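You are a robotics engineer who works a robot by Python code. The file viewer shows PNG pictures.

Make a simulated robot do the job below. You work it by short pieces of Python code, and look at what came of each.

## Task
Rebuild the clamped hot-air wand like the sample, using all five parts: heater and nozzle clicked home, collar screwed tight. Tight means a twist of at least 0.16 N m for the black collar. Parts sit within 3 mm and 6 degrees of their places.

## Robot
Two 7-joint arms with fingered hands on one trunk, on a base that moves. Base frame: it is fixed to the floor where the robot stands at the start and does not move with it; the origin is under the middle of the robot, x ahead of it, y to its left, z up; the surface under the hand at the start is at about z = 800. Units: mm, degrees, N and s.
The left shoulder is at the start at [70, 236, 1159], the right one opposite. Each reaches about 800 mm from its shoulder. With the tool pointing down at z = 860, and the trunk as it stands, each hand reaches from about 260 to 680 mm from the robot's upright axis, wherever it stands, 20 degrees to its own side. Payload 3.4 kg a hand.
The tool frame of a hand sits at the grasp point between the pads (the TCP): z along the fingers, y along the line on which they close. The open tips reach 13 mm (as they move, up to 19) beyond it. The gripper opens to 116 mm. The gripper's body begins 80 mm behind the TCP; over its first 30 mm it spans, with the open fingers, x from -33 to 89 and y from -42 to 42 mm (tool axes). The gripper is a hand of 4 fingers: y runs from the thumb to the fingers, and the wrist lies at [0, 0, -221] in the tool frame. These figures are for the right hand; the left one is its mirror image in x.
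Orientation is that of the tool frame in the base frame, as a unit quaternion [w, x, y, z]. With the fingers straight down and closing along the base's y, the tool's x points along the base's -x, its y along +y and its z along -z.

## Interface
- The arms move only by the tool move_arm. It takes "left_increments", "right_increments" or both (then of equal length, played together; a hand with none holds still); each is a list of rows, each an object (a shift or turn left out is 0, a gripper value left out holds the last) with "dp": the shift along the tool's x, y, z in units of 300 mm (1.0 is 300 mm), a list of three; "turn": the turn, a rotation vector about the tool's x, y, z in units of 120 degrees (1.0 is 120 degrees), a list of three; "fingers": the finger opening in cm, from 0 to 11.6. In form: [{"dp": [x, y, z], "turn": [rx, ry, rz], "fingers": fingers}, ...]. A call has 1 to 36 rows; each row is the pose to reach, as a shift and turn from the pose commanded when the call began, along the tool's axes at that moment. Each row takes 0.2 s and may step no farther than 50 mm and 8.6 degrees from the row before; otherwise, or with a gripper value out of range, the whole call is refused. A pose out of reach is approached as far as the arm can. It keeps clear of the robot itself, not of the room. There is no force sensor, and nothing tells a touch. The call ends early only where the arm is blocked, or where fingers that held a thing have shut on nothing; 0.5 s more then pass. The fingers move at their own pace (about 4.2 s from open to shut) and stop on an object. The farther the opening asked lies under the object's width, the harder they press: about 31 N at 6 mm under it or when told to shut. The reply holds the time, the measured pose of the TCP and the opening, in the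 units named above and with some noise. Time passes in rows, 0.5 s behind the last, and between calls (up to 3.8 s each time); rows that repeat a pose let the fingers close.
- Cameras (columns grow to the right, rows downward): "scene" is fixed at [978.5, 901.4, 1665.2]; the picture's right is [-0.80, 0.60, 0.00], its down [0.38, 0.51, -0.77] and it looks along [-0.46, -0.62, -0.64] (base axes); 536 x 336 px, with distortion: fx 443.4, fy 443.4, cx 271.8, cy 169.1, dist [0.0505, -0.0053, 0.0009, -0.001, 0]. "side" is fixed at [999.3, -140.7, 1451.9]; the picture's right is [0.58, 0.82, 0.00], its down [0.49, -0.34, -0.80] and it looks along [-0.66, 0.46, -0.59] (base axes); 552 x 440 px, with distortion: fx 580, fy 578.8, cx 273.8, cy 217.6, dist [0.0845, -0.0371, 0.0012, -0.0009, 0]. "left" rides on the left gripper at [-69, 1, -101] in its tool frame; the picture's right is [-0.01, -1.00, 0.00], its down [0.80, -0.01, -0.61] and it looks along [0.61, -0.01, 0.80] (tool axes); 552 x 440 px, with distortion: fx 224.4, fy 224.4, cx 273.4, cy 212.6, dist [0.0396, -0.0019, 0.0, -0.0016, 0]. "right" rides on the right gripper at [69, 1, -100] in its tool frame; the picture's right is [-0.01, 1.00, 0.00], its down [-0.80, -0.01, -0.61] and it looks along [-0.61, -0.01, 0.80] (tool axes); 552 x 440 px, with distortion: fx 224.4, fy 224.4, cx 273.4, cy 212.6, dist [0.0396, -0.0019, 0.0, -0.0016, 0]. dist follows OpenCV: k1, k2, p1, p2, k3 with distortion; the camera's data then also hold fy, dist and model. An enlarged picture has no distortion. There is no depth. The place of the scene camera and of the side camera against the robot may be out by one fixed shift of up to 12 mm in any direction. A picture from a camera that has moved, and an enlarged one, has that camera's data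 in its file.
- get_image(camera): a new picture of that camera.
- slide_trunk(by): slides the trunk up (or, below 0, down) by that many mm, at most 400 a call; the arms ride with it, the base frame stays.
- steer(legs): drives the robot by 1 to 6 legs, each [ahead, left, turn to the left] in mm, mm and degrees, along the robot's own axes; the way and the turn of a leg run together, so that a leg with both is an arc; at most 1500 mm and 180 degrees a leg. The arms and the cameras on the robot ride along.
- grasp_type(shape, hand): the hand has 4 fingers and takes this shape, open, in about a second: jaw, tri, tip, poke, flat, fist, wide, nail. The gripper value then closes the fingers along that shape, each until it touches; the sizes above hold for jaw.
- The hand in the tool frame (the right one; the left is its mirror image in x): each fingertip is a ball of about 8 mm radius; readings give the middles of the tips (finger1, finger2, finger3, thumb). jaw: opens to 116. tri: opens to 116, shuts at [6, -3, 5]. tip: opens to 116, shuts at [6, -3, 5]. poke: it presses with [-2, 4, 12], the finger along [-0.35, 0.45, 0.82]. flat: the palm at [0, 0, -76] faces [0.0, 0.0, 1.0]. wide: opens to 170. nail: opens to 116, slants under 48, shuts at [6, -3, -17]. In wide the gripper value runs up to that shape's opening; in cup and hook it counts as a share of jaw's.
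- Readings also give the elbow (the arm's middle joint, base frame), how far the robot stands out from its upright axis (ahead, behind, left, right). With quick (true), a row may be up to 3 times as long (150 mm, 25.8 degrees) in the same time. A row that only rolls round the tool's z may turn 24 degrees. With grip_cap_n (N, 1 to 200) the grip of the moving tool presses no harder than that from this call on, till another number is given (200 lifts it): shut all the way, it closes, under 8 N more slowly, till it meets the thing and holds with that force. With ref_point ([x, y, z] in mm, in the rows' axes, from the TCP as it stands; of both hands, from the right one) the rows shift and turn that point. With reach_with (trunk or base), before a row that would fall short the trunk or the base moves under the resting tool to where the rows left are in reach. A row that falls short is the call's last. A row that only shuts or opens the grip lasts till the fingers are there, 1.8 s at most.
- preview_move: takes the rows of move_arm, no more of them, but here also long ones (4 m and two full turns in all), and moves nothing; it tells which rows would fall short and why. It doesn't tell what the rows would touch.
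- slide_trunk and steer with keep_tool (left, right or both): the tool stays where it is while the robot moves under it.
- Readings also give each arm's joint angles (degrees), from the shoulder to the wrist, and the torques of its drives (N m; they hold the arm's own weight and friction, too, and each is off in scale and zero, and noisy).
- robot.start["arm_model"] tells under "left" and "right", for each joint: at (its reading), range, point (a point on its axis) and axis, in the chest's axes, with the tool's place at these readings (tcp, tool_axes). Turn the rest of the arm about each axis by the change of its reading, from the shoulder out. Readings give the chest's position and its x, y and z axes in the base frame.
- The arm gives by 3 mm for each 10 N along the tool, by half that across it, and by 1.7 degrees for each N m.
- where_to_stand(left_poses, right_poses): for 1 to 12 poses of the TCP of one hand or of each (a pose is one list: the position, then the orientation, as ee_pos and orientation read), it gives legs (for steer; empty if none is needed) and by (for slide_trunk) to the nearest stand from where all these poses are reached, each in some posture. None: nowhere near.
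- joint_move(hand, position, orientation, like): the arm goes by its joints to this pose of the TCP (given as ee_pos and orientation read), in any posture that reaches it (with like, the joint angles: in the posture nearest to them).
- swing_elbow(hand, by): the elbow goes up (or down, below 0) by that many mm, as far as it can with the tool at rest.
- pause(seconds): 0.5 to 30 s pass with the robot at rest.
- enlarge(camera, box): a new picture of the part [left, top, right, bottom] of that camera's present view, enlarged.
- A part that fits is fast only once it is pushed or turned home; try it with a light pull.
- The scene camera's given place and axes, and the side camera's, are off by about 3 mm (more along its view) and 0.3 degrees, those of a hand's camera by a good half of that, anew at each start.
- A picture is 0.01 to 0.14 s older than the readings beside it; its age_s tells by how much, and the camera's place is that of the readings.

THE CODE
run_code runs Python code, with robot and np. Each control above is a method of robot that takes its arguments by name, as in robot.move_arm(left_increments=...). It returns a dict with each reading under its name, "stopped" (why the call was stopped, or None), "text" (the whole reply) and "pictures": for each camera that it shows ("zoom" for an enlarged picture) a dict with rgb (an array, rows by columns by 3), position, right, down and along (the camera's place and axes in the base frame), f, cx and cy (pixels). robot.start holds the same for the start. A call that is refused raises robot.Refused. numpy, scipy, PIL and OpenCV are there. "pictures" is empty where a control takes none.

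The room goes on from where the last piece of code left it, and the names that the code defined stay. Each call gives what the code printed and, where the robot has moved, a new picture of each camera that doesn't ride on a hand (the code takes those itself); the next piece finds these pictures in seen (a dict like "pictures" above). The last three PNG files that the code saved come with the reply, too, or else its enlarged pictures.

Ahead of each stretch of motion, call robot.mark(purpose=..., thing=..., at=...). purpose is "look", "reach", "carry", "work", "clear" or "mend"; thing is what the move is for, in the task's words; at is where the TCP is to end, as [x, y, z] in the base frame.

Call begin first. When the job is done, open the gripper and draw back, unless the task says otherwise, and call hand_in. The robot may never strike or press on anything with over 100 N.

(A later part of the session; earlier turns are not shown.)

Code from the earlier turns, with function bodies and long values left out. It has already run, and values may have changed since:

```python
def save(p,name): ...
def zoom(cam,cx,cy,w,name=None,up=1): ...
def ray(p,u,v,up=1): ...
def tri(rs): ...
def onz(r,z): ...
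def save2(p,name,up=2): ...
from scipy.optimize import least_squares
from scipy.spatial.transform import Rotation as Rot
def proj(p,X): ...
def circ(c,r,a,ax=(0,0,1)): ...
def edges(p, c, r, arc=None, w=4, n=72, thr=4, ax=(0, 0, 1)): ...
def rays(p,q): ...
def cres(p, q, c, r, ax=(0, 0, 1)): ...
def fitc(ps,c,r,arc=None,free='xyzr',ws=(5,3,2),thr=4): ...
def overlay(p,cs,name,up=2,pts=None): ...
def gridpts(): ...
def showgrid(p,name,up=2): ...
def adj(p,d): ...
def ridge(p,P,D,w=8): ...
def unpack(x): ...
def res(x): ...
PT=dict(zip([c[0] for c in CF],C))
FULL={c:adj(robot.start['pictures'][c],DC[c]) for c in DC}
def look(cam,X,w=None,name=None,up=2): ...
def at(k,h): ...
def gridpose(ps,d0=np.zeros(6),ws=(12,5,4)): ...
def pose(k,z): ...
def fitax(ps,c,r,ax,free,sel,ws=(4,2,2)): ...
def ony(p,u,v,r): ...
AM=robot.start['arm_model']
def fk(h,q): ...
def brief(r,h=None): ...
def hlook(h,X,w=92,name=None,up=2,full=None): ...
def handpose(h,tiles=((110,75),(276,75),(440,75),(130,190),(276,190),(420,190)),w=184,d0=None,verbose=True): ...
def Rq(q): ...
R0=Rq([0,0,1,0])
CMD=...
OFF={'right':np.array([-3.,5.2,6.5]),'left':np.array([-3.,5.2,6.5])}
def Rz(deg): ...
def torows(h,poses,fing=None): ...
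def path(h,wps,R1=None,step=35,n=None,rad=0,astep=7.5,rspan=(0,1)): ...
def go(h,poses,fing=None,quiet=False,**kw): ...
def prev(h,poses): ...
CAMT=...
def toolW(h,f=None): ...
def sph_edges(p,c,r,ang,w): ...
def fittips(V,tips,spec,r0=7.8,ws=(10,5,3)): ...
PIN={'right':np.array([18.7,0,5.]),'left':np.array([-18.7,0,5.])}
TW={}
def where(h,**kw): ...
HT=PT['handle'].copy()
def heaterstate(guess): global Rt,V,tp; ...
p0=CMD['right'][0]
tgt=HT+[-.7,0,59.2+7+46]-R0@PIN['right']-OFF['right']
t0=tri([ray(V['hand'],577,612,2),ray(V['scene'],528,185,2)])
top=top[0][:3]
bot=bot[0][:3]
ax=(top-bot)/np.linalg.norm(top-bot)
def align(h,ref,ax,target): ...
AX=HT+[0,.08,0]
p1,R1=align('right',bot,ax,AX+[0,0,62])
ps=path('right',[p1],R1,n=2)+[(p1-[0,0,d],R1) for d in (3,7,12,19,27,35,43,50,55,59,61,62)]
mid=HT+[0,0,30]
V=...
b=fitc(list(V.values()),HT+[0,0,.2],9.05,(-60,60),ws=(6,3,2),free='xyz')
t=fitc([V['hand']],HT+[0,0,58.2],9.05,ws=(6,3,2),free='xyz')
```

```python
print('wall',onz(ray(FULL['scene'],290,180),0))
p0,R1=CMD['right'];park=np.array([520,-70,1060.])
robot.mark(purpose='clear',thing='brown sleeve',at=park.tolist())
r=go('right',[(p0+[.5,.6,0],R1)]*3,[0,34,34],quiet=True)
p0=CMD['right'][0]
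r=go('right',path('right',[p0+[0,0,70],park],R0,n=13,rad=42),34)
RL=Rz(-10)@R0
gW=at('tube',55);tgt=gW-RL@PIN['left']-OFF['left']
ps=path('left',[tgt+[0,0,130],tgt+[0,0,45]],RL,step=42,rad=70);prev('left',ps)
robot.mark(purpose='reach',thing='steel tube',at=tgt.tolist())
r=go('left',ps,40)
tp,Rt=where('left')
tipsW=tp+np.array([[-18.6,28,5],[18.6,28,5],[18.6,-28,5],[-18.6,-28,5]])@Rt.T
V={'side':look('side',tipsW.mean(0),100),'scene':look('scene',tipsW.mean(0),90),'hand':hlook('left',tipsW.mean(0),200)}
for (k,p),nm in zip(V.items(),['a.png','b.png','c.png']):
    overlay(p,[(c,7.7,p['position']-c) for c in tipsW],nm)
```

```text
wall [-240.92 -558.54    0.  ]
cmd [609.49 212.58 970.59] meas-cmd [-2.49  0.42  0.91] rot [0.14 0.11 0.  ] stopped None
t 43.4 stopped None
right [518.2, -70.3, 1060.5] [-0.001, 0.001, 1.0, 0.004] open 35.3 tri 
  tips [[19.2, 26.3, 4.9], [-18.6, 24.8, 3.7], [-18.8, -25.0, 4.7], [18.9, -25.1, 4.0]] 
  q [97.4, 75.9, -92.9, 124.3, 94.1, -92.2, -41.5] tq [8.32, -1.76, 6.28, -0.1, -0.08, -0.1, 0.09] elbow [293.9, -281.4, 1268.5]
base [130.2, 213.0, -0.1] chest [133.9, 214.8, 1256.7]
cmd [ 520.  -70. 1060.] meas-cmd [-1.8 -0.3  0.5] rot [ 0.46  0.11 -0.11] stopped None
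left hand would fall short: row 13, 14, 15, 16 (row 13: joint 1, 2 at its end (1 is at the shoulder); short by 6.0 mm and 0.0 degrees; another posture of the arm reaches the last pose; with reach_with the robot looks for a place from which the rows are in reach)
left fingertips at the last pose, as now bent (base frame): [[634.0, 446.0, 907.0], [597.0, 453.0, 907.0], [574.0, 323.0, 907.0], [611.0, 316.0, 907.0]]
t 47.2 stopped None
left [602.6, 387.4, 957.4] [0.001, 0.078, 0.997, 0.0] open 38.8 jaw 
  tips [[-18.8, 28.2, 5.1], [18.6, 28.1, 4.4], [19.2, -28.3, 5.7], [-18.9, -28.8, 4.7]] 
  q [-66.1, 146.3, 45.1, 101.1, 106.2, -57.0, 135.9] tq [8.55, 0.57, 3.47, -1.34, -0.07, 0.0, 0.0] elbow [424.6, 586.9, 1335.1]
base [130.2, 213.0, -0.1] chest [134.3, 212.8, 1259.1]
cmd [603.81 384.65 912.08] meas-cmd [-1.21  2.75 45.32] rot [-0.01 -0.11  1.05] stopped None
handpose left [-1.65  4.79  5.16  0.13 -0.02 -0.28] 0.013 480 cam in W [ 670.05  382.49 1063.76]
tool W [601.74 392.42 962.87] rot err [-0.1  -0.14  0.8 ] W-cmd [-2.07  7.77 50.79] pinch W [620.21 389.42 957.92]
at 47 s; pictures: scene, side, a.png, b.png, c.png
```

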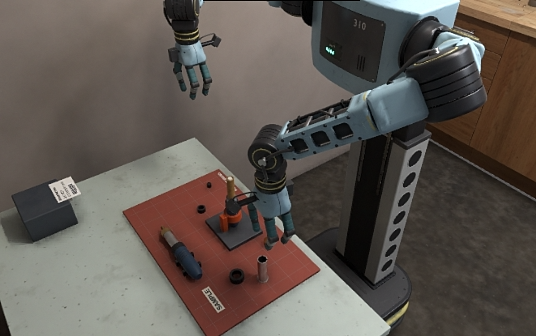

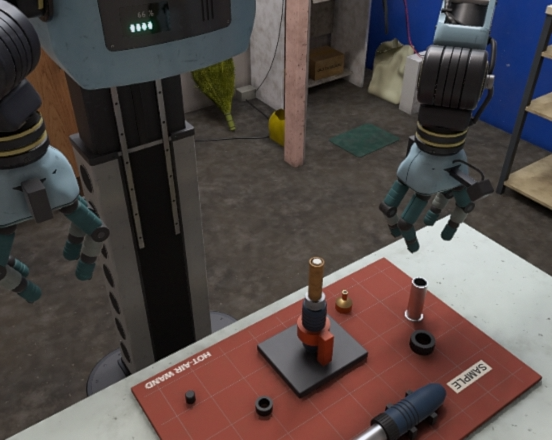

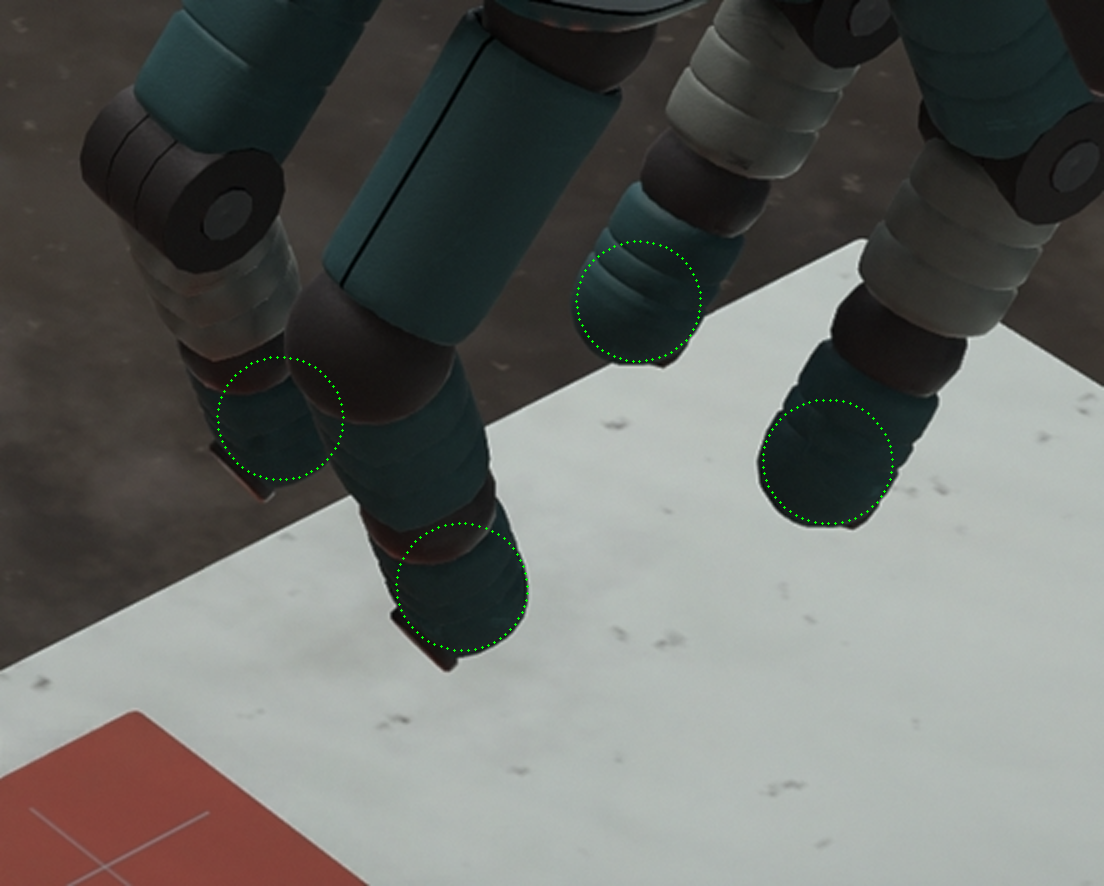

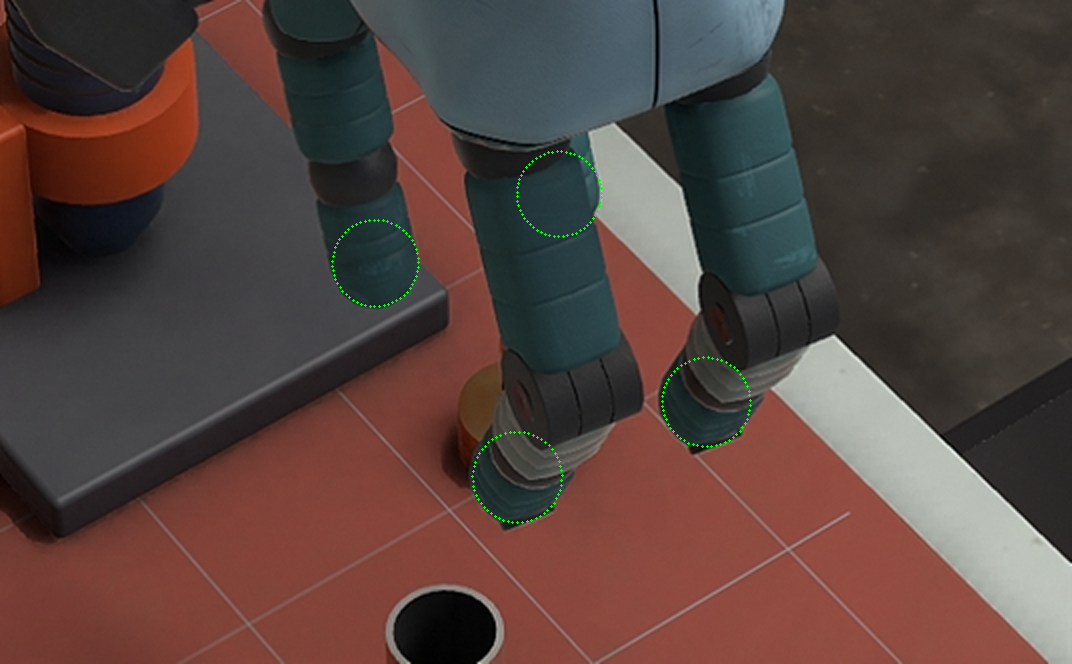

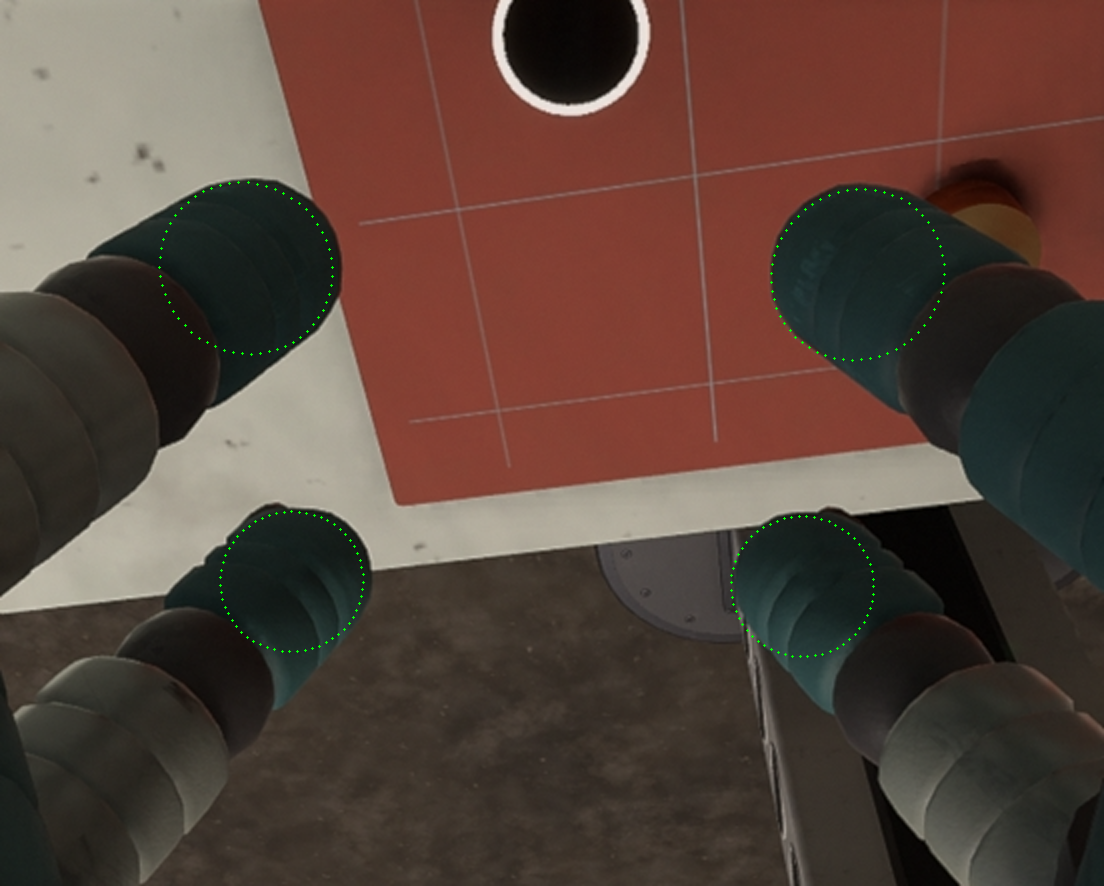

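```python
print(r['text'])
spec=[(0,'side',(160,270)),(1,'side',(200,270)),(3,'side',(-80,20)),(2,'side',(-90,-30)),(3,'scene',(190,350)),(0,'scene',(170,230)),(1,'scene',(170,230)),
(3,'hand',(75,215)),(0,'hand',(-35,105)),(2,'hand',(100,205)),(1,'hand',(-30,80))]
tw,rr,e=fittips(V,tipsW,spec);tl=(tw-tp)@Rt;print(tl,tl.mean(0),rr,e)
CH=np.array([133.3,215,1258.6]);CA=np.array([[1.0,-0.0009,-0.0026],[0.0009,1.0,-0.001],[0.0026,0.001,1.0]]).T
def fkb(h,q):
    p,Rm,pts=fk(h,q);return CH+CA@p,CA@Rm,[CH+CA@x for x in pts]
q0=np.array(r['left_joint angles']);print(fkb('left',q0)[0],fkb('left',q0)[2][3])
def ik(h,p,Rm,q,ez):
    lo,hi=np.array(AM[h]['range']).T
    def f(q):
        a,b,pts=fkb(h,q);return np.r_[a-p,5*np.degrees(Rot.from_matrix(b@Rm.T).as_rotvec()),0.05*(pts[3][2]-ez)]
    s=least_squares(f,np.clip(q,lo+1,hi-1),bounds=(lo,hi));return s.x,np.abs(s.fun[:6]).max()
for ez in (1200,1240,1280,1320):
    q1,e=ik('left',np.array([602,385,957.]),RL,np.array([100,30,-110,100,100,-70,135.]),ez);print(ez,q1,e)
    for t in np.linspace(0,1,9):
        a,b,pts=fkb('left',q0+(q1-q0)*t);print('   ',a,b[:,2],pts[3])
```

```text
time: 47.2
left_ee_pos: [602.6, 387.4, 957.4]
left_orientation: [0.001, 0.078, 0.997, 0.0]
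left_opening: 38.8
left_shape: jaw
left_fingertips: [[-18.8, 28.2, 5.1], [18.6, 28.1, 4.4], [19.2, -28.3, 5.7], [-18.9, -28.8, 4.7]]
left_joint angles: [-66.1, 146.3, 45.1, 101.1, 106.2, -57.0, 135.9]
left_joint torques: [8.55, 0.57, 3.47, -1.34, -0.07, 0.0, 0.0]
left_elbow: [424.6, 586.9, 1335.1]
left hand out of reach, approached as far as the arm can: row 13 (row 13: joint 1, 2 at its end (1 is at the shoulder); short by 6.0 mm and 0.0 degrees)
right_ee_pos: [518.5, -72.6, 1060.5]
right_orientation: [-0.001, 0.001, 1.0, 0.004]
right_opening: 35.3
right_shape: tri
right_fingertips: [[19.2, 26.3, 4.9], [-18.6, 24.8, 3.7], [-18.8, -25.0, 4.7], [18.9, -25.1, 4.0]]
right_joint angles: [97.2, 76.0, -93.1, 124.5, 93.8, -91.9, -41.4]
right_joint torques: [8.88, -2.02, 6.59, 0.02, -0.02, -0.12, 0.06]
right_elbow: [294.9, -283.7, 1268.0]
left joints allow a turn about the tool's z of: [300.0, -30.0]
trunk travel left (down, up): [-765.0, 175.0]
robot x, y, heading: [130.2, 213.0, -0.1]
stands out: [568.0, 263.0, 447.0, 561.0]
chest position: [134.3, 212.8, 1259.1]
chest axes: [[1.0, -0.0009, -0.0025], [0.0009, 1.0, 0.0005], [0.0025, -0.0005, 1.0]]
[[-18.83  27.06   5.29]
 [ 18.33  27.02   5.32]
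 [ 20.34 -27.18   7.56]
 [-18.9  -27.91   5.38]] [ 0.23 -0.25  5.89] 7.699498038694814 0.25839557377523414
[600.53 388.21 957.9 ] [ 427.16  583.96 1337.15]
1200 [ 73.27  44.2  -83.33 100.26  77.37 -87.11 135.73] 2.1600499167107046e-12
    [600.53 388.21 957.9 ] [ 0. -0. -1.] [ 427.16  583.96 1337.15]
    [ 627.3   550.54 1011.36] [ 0.1   0.16 -0.98] [ 366.3   637.81 1371.16]
    [ 596.46  667.33 1037.21] [ 0.1   0.21 -0.97] [ 300.1   680.88 1368.82]
    [ 550.76  719.37 1018.06] [ 0.06  0.14 -0.99] [ 248.43  709.83 1332.84]
    [526.46 704.69 971.54] [ 0.03  0.01 -1.  ] [ 226.83  722.53 1276.33]
    [533.38 637.78 929.78] [-0.   -0.14 -0.99] [ 241.33  718.34 1218.73]
    [558.04 544.16 914.66] [-0.04 -0.21 -0.98] [ 286.75  698.15 1179.48]
    [582.63 452.23 927.33] [-0.06 -0.17 -0.98] [ 348.68  664.15 1171.99]
    [602. 385. 957.] [ 0. -0. -1.] [ 408.43  619.48 1200.  ]
1240 [ 86.19  43.98 -99.27 100.26  85.12 -78.76 137.03] 1.8189894035458565e-12
    [600.53 388.21 957.9 ] [ 0. -0. -1.] [ 427.16  583.96 1337.15]
    [ 627.52  556.84 1013.76] [ 0.1   0.16 -0.98] [ 362.86  638.51 1374.95]
    [ 593.69  674.25 1038.23] [ 0.11  0.19 -0.98] [ 293.19  682.02 1372.4 ]
    [ 548.33  719.13 1013.53] [ 0.09  0.1  -0.99] [ 241.22  710.87 1333.5 ]
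    [529.72 691.47 963.51] [ 0.07 -0.07 -1.  ] [ 223.9   722.89 1274.79]
    [542.28 611.34 924.77] [ 0.03 -0.23 -0.97] [ 245.92  717.71 1219.44]
    [566.16 511.73 915.91] [-0.02 -0.29 -0.96] [ 298.33  696.68 1188.88]
    [584.73 427.59 930.65] [-0.06 -0.22 -0.97] [ 362.36  662.53 1195.64]
    [602. 385. 957.] [ 0. -0. -1.] [ 416.32  618.77 1240.  ]
1280 [  98.47   41.21 -114.66  100.25   93.15  -70.16  137.16] 2.2737367544323206e-13
    [600.53 388.21 957.9 ] [ 0. -0. -1.] [ 427.16  583.96 1337.15]
    [ 627.22  563.44 1015.51] [ 0.11  0.15 -0.98] [ 358.72  640.29 1377.7 ]
    [ 590.08  680.04 1036.56] [ 0.12  0.16 -0.98] [ 285.32  684.7  1373.03]
    [ 546.44  714.35 1004.55] [ 0.12  0.03 -0.99] [ 233.94  713.1  1329.13]
    [535.35 669.52 951.88] [ 0.11 -0.17 -0.98] [ 222.94  723.31 1267.12]
    [552.95 573.44 918.95] [ 0.07 -0.33 -0.94] [ 254.52  715.37 1214.71]
    [572.97 468.49 917.63] [-0.02 -0.39 -0.92] [ 314.48  691.38 1195.05]
    [584.01 396.61 933.1 ] [-0.07 -0.27 -0.96] [ 378.78  654.83 1218.43]
    [602. 385. 957.] [ 0. -0. -1.] [ 422.89  609.76 1280.  ]
1320 [ 109.43   35.87 -129.04  100.25  102.32  -61.06  135.8 ] 4.547473508864641e-13
    [600.53 388.21 957.9 ] [ 0. -0. -1.] [ 427.16  583.96 1337.15]
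    [ 626.17  569.48 1016.05] [ 0.11  0.13 -0.98] [ 354.13  643.12 1379.15]
    [ 585.98  682.7  1031.29] [ 0.14  0.11 -0.98] [ 277.19  688.74 1370.33]
    [546.23 702.06 991.08] [ 0.15 -0.06 -0.99] [ 227.97  716.14 1319.58]
    [543.96 635.64 938.4 ] [ 0.15 -0.28 -0.95] [ 225.75  723.15 1253.89]
    [563.94 521.71 914.89] [ 0.09 -0.46 -0.88] [ 268.77  710.47 1206.01]
    [575.39 413.77 921.08] [-0.03 -0.49 -0.87] [ 336.11  681.25 1199.91]
    [578.33 359.99 934.14] [-0.09 -0.33 -0.94] [ 397.98  640.   1241.82]
    [602. 385. 957.] [ 0. -0. -1.] [ 427.94  591.34 1320.  ]
at 47 s; pictures: none, as the robot has not moved
```

```python
G=np.array([604,385,912.]);a0=fkb('left',q0)[0]
def segd(P,a,b):
    t=np.clip((P-a)@(b-a)/((b-a)@(b-a)),0,1);return np.linalg.norm(P-a-np.outer(t,b-a),axis=1)
out=[]
for x in (420,460,500,540):
  for y in (470,520,570):
    for z in (960,1010):
      for ez in (1200,1240,1270):
        q1,e=ik('left',np.array([x,y,z],float),RL,np.array([80,60,-90,110,90,-80,135.]),ez)
        if e>.1 or q1[1]>88: continue
        P=np.array([fkb('left',q0+(q1-q0)*t)[0] for t in np.linspace(0,1,15)])
        L=np.linalg.norm(np.diff(P,axis=0),axis=1).sum()+np.linalg.norm(P[-1]-G)
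        out.append((round(L),x,y,z,ez,round(segd(P,P[0],P[-1]).max()),round(P[:,2].min()),round(P[:,1].min()),q1.round(0).tolist()))
for o in sorted(out)[:25]: print(o)
```

```text
(568, 460, 520, 1010, 1200, 98, 958, 388, [-0.0, 78.0, -2.0, 136.0, 80.0, -97.0, 126.0])
(576, 460, 520, 1010, 1240, 104, 958, 388, [9.0, 87.0, -14.0, 136.0, 84.0, -89.0, 127.0])
(588, 460, 520, 960, 1200, 117, 958, 388, [-1.0, 79.0, -13.0, 134.0, 73.0, -88.0, 125.0])
(603, 500, 570, 1010, 1200, 81, 958, 388, [5.0, 77.0, -5.0, 124.0, 80.0, -97.0, 114.0])
(623, 500, 570, 960, 1200, 100, 958, 388, [4.0, 79.0, -14.0, 122.0, 75.0, -88.0, 114.0])
(633, 500, 570, 1010, 1240, 89, 958, 388, [20.0, 86.0, -24.0, 124.0, 85.0, -89.0, 115.0])
(652, 500, 520, 1010, 1200, 133, 958, 388, [31.0, 76.0, -32.0, 127.0, 80.0, -97.0, 124.0])
(668, 460, 470, 1010, 1200, 168, 958, 388, [37.0, 75.0, -41.0, 138.0, 80.0, -97.0, 137.0])
(681, 500, 520, 960, 1200, 160, 958, 388, [33.0, 77.0, -44.0, 125.0, 75.0, -88.0, 124.0])
(700, 500, 470, 1010, 1200, 191, 958, 388, [51.0, 70.0, -54.0, 129.0, 80.0, -97.0, 134.0])
(703, 460, 470, 960, 1200, 196, 956, 388, [40.0, 76.0, -55.0, 136.0, 72.0, -88.0, 137.0])
(708, 540, 570, 1010, 1200, 123, 958, 388, [35.0, 75.0, -34.0, 114.0, 79.0, -97.0, 113.0])
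(712, 460, 520, 960, 1240, 167, 958, 388, [43.0, 87.0, -59.0, 134.0, 77.0, -80.0, 128.0])
(718, 540, 520, 1010, 1200, 169, 958, 388, [49.0, 71.0, -49.0, 118.0, 79.0, -97.0, 122.0])
(726, 500, 470, 960, 1200, 217, 952, 388, [53.0, 71.0, -66.0, 127.0, 74.0, -88.0, 134.0])
(733, 540, 470, 1010, 1200, 214, 958, 388, [59.0, 65.0, -61.0, 119.0, 79.0, -97.0, 131.0])
(735, 540, 570, 960, 1200, 150, 958, 388, [36.0, 75.0, -45.0, 113.0, 76.0, -88.0, 112.0])
(741, 500, 520, 1010, 1240, 169, 958, 388, [66.0, 81.0, -70.0, 127.0, 85.0, -89.0, 125.0])
(742, 540, 520, 960, 1200, 194, 956, 388, [51.0, 71.0, -60.0, 116.0, 76.0, -88.0, 122.0])
(744, 460, 470, 1010, 1240, 201, 958, 388, [71.0, 79.0, -77.0, 138.0, 84.0, -89.0, 138.0])
(746, 500, 570, 960, 1240, 150, 958, 388, [47.0, 86.0, -60.0, 122.0, 81.0, -80.0, 116.0])
(747, 540, 470, 960, 1200, 237, 948, 388, [61.0, 65.0, -72.0, 118.0, 76.0, -88.0, 131.0])
(751, 500, 470, 1010, 1240, 213, 958, 388, [77.0, 73.0, -82.0, 129.0, 85.0, -89.0, 135.0])
(765, 540, 470, 1010, 1240, 229, 958, 388, [80.0, 68.0, -85.0, 119.0, 85.0, -89.0, 132.0])
(777, 540, 520, 1010, 1240, 192, 958, 388, [76.0, 75.0, -80.0, 118.0, 85.0, -89.0, 123.0])
at 47 s; pictures: none, as the robot has not moved
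```

```python
CAMT['left']=(np.array([-69.04,1.43,-101.0]),CAMT['left'][1])
def quat(Rm): q=Rot.from_matrix(Rm).as_quat();return [float(q[3]),float(q[0]),float(q[1]),float(q[2])]
via=np.array([500,520,1010.]);q1,e=ik('left',via,RL,np.array([31,76,-32,127,80,-97,124.]),1200)
robot.mark(purpose='mend',thing='steel tube',at=via.tolist())
r=robot.joint_move(hand='left',position=via.tolist(),orientation=quat(RL),like=q1.tolist());brief(r,'left')
CMD['left']=[via.copy(),RL.copy()];OFF['left']=np.array([-2.,5,5.5])
gW=at('tube',55);tgt=gW-RL@PIN['left']-OFF['left']
hi=HT+[0,0,130]-RL@PIN['left']-OFF['left']
prev('left',[(tgt+[0,0,60],RL),(tgt,RL),(tgt+[0,0,150],RL),(hi,RL),(hi-[0,0,80],RL),(hi,RL),(at('collar',150),RL),(at('collar',5),RL),(at('collar',190),RL),(HT+[0,0,80],RL),(HT-[0,0,8],RL)])
```

```text
t 49.9 stopped None
left [499.4, 520.9, 1010.4] [0.0, 0.088, 0.996, 0.0] open 38.9 jaw 
  tips [[-18.8, 28.2, 5.1], [18.6, 28.1, 4.4], [19.2, -28.3, 5.7], [-18.9, -28.8, 4.7]] 
  q [29.5, 75.8, -31.1, 127.7, 79.6, -96.8, 124.1] tq [4.28, 6.17, 3.84, 1.68, 0.04, 0.09, 0.02] elbow [260.8, 711.1, 1201.2]
base [130.2, 213.0, -0.1] chest [131.9, 214.3, 1258.3]
every row is in reach
left fingertips at the last pose, as now bent (base frame): [[612.0, 241.0, 913.0], [575.0, 248.0, 913.0], [565.0, 192.0, 913.0], [603.0, 186.0, 913.0]]
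at 50 s; pictures: scene, side
```

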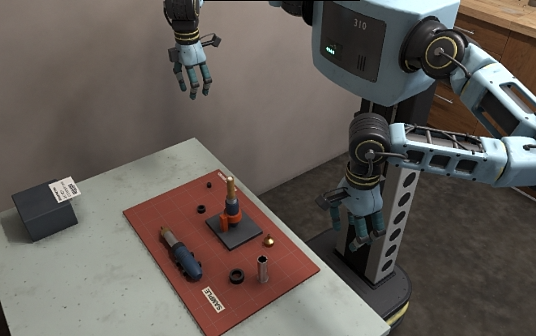

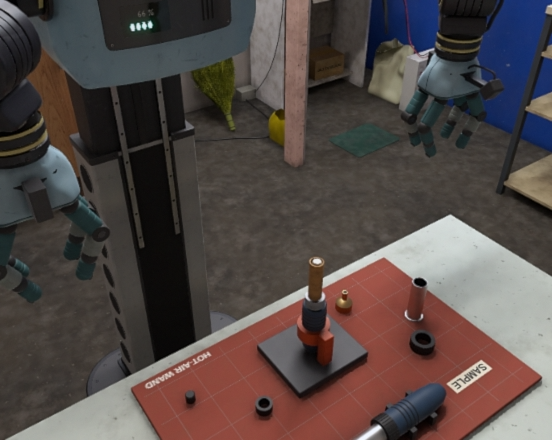

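```python
PIN['left']=np.array([-18.6,0,5.])
OFF['left']=np.array([-2.5,4.8,5.5]);tgt=gW-RL@PIN['left']-OFF['left']
ps=path('left',[tgt+[0,0,80],tgt],RL,n=14,rad=45)
t=robot.preview_move(left_increments=torows('left',ps))['text'];print(t)
if t.startswith('every'):
    robot.mark(purpose='reach',thing='steel tube',at=tgt.tolist())
    r=go('left',ps)
    tp,Rt=where('left');print('err',tp+Rt@PIN['left']-gW)
    hlook('left',gW,200,'a.png');pp=look('side',HT+[0,0,30],92,'b.png');pc=look('scene',HT+[0,0,30],90,'c.png')
    print('sleeve top',fitc([pp,pc],HT+[0,0,58],9.05,ws=(3,2,2))[0]-np.r_[HT,0],'bottom',fitc([pp,pc],HT,9.05,(-70,70),free='xyz',ws=(3,2,2))[0]-np.r_[HT,0])
```

```text
every row is in reach
left fingertips at the last pose, as now bent (base frame): [[627.0, 409.0, 863.0], [590.0, 416.0, 863.0], [580.0, 361.0, 863.0], [617.0, 354.0, 863.0]]
t 53.2 stopped None
left [603.5, 384.4, 868.5] [0.0, 0.087, 0.996, -0.001] open 38.9 jaw 
  tips [[-18.8, 28.2, 5.1], [18.6, 28.1, 4.4], [19.2, -28.3, 5.7], [-18.9, -28.8, 4.7]] 
  q [42.4, 35.0, -56.9, 92.9, 52.9, -92.4, 125.6] tq [7.06, 2.03, 3.71, 4.56, -0.06, 0.14, 0.0] elbow [373.4, 587.9, 1094.4]
base [130.2, 213.0, -0.1] chest [133.0, 214.0, 1259.2]
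cmd [603.41 385.03 868.08] meas-cmd [ 0.09 -0.63  0.42] rot [-0.11  0.01  0.02] stopped None
handpose left [-2.06  4.03  6.18  0.11  0.03 -0.26] 0.012 184 cam in W [670.64 377.83 974.68]
tool W [602.46 388.6  873.66] rot err [-0.17  0.01 -0.41] W-cmd [-0.95  3.57  5.58] pinch W [620.76 385.23 868.67]
err [ 1.53 -1.37  0.09]
sleeve top [-0.34 -0.39 57.92  9.12] bottom [-0.27 -0.4  -0.13  9.05]
at 53 s; pictures: scene, side, a.png, b.png, c.png
```

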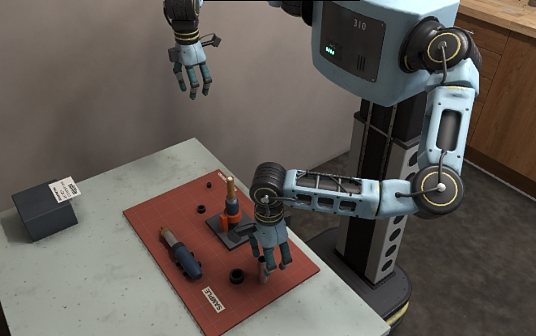

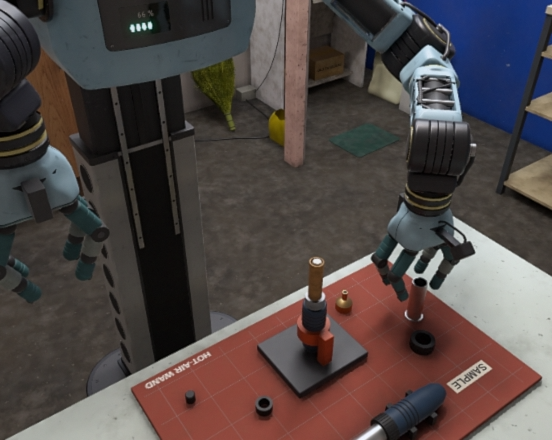

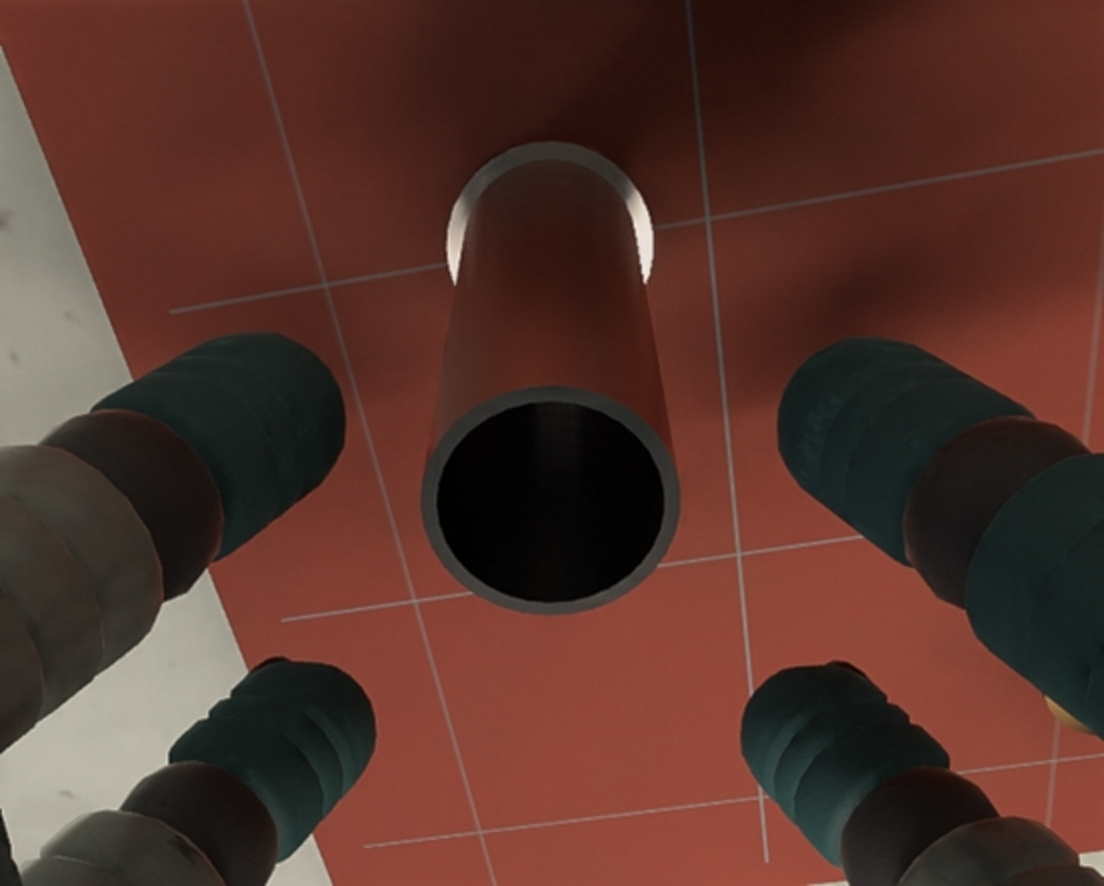

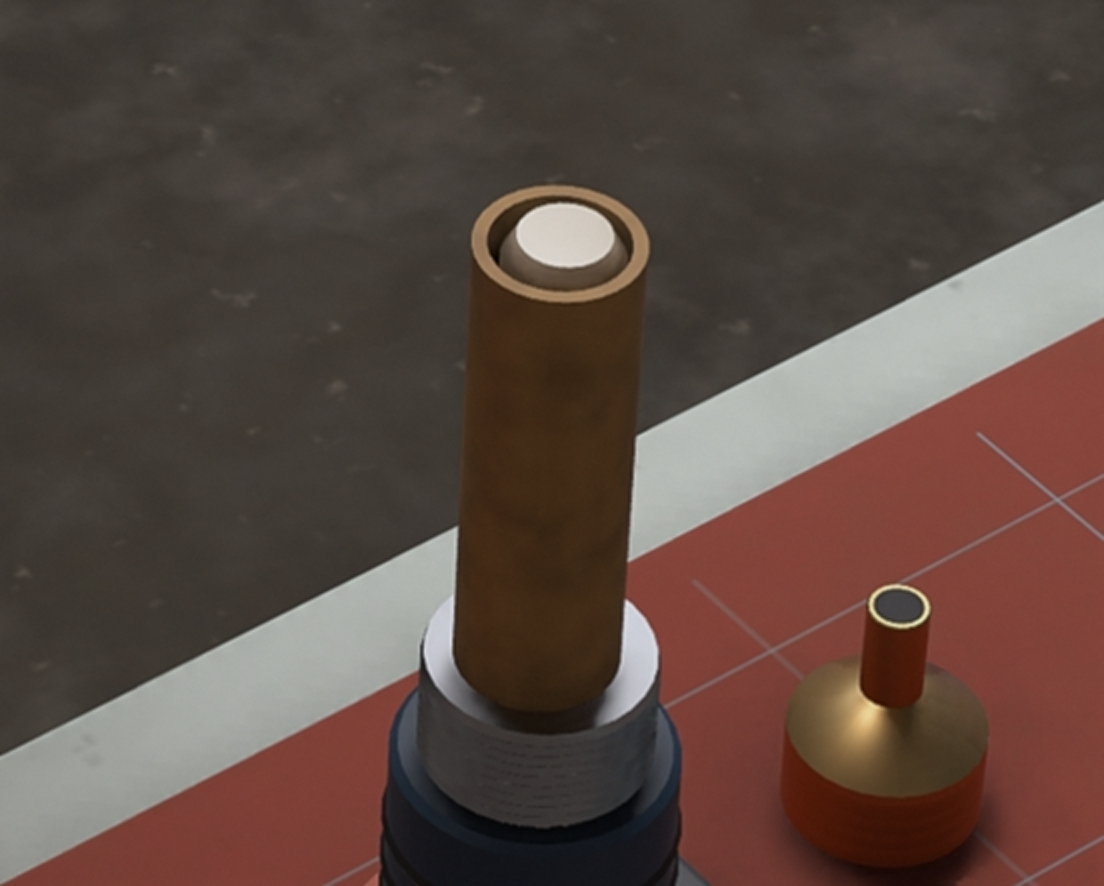

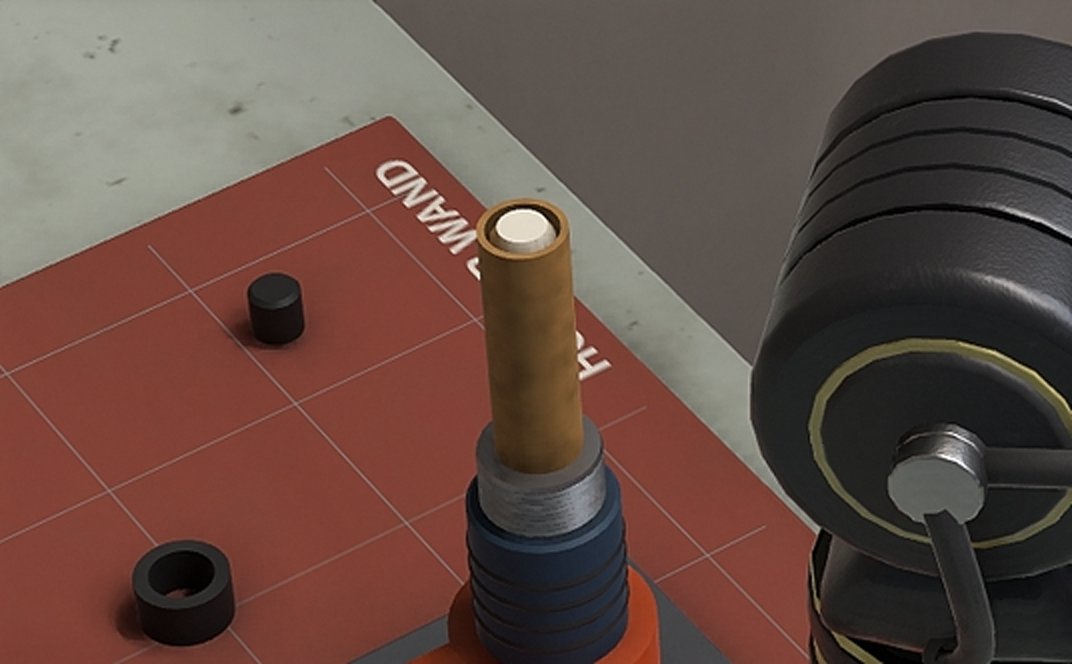

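```python
SL=HT+[-.33,-.39,57.9]
p1=CMD['left'][0]+[-1.5,1.4,0]
r=go('left',[(p1,RL)]*2,[30,0],grip_cap_n=10)
tp,Rt=where('left');print('err',tp+Rt@PIN['left']-gW)
ph=hlook('left',gW,200,'a.png');pp=look('side',gW-[0,0,20],92,'b.png');
print(fitc([pp],PT['tube'],9.5,free='xy',ws=(3,2,2)),PT['tube'])
```

```text
t 55.4 stopped None
left [601.4, 386.3, 868.9] [0.0, 0.087, 0.996, -0.001] open 11.2 jaw 
  tips [[-19.9, 17.1, 4.5], [19.4, 6.4, 4.2], [18.5, -5.6, 4.5], [-19.4, -16.3, 4.2]] 
  q [42.2, 35.4, -56.7, 93.5, 53.0, -92.5, 125.7] tq [7.56, 1.51, 3.6, 4.56, -0.03, 0.03, 0.03] elbow [369.8, 592.0, 1091.3]
base [130.2, 213.0, -0.1] chest [133.0, 214.0, 1259.2]
cmd [601.91 386.43 868.08] meas-cmd [-0.51 -0.13  0.82] rot [-0.11  0.01  0.02] stopped None
handpose left [-1.25  5.79  5.27  0.22 -0.14 -0.27] 0.011 176 cam in W [669.15 379.49 975.07]
tool W [601.08 390.2  873.97] rot err [-0.19 -0.06 -0.38] W-cmd [-0.83  3.77  5.89] pinch W [619.38 386.83 869.  ]
err [0.15 0.23 0.42]
(array([619.2 , 387.52, 881.59,   9.5 ]), 0.14, [72]) [619.23 386.6  881.59]
at 55 s; pictures: scene, side, a.png, b.png
```

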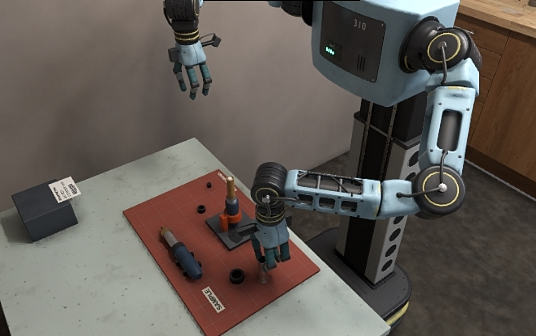

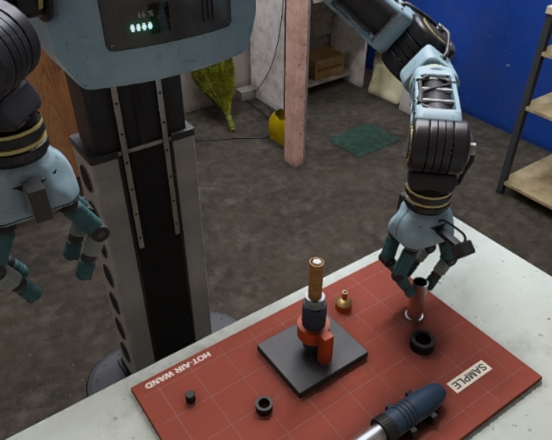

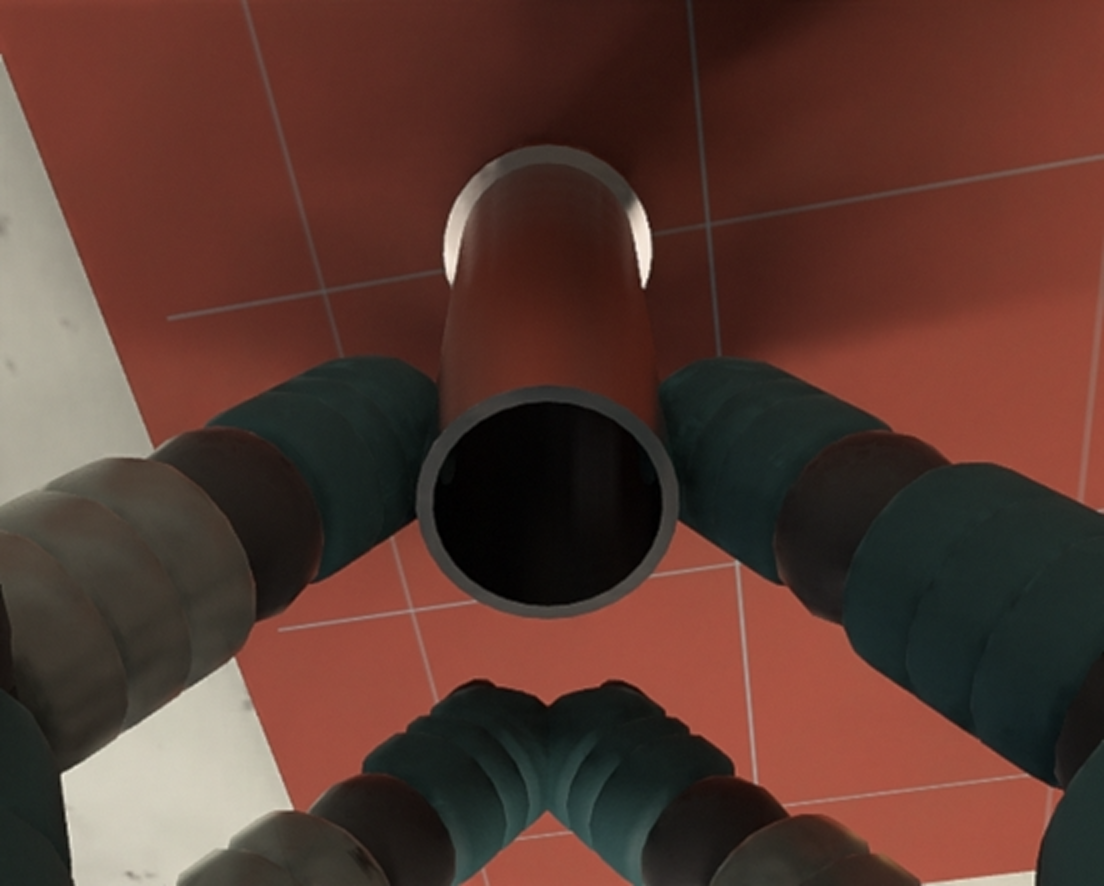

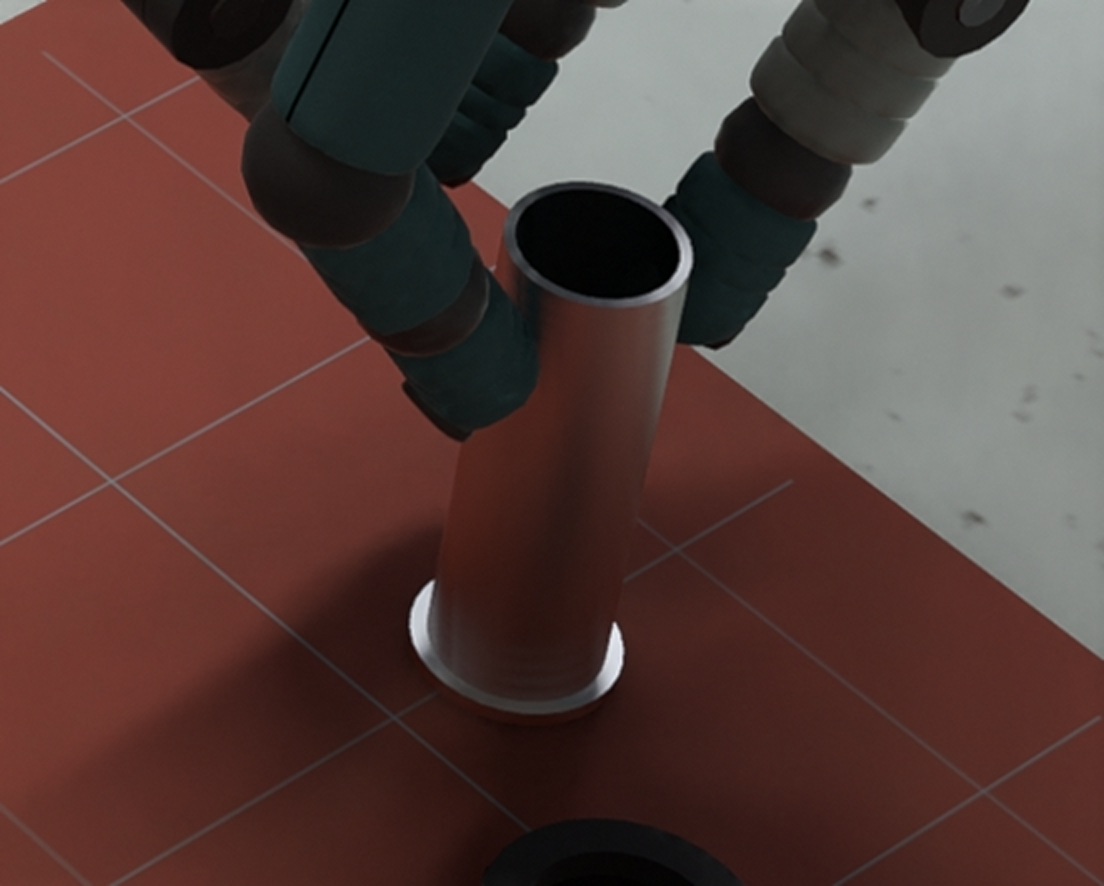

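```python
p0=CMD['left'][0]
tgt=np.r_[SL[:2],HT[2]+59.2+6+55]-RL@PIN['left']-OFF['left']
ps=path('left',[np.r_[p0[:2],tgt[2]+22],tgt+[0,0,22],tgt],RL,n=20,rad=[120,30])
t=robot.preview_move(left_increments=torows('left',ps))['text'];print(t)
if t.startswith('every'):
    robot.mark(purpose='carry',thing='steel tube',at=(tgt-[0,0,65]).tolist())
    r=go('left',ps)
    tp,Rt=where('left')
    mid=HT+[0,0,90]
    V={'hand':hlook('left',mid+[0,0,15],170,'a.png'),'side':look('side',mid,92,'b.png'),'scene':look('scene',mid,90,'c.png')}
```

```text
every row is in reach
left fingertips at the last pose, as now bent (base frame): [[593.0, 229.0, 1041.0], [553.0, 225.0, 1041.0], [551.0, 213.0, 1041.0], [587.0, 197.0, 1041.0]]
t 59.8 stopped None
left [571.2, 215.7, 1045.7] [0.0, 0.087, 0.996, -0.001] open 11.2 jaw 
  tips [[-19.9, 17.1, 4.5], [19.4, 6.4, 4.2], [18.5, -5.6, 4.5], [-19.4, -16.3, 4.2]] 
  q [80.1, 16.3, -77.3, 94.0, 80.9, -100.2, 155.7] tq [8.23, -0.62, 4.2, 1.33, -0.11, 0.12, 0.01] elbow [466.9, 500.9, 1217.2]
base [130.2, 213.0, -0.1] chest [134.2, 212.9, 1258.4]
cmd [ 571.09  215.7  1044.92] meas-cmd [0.11 0.   0.78] rot [-0.11  0.01  0.02] stopped None
handpose left [-0.67  5.    5.86  0.08 -0.09 -0.21] 0.02 1092 cam in W [ 638.53  208.4  1152.16]
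tool W [ 570.34  219.19 1051.16] rot err [-0.12  0.01 -0.36] W-cmd [-0.75  3.49  6.24] pinch W [ 588.63  215.84 1046.16]
at 60 s; pictures: scene, side, a.png, b.png, c.png
```

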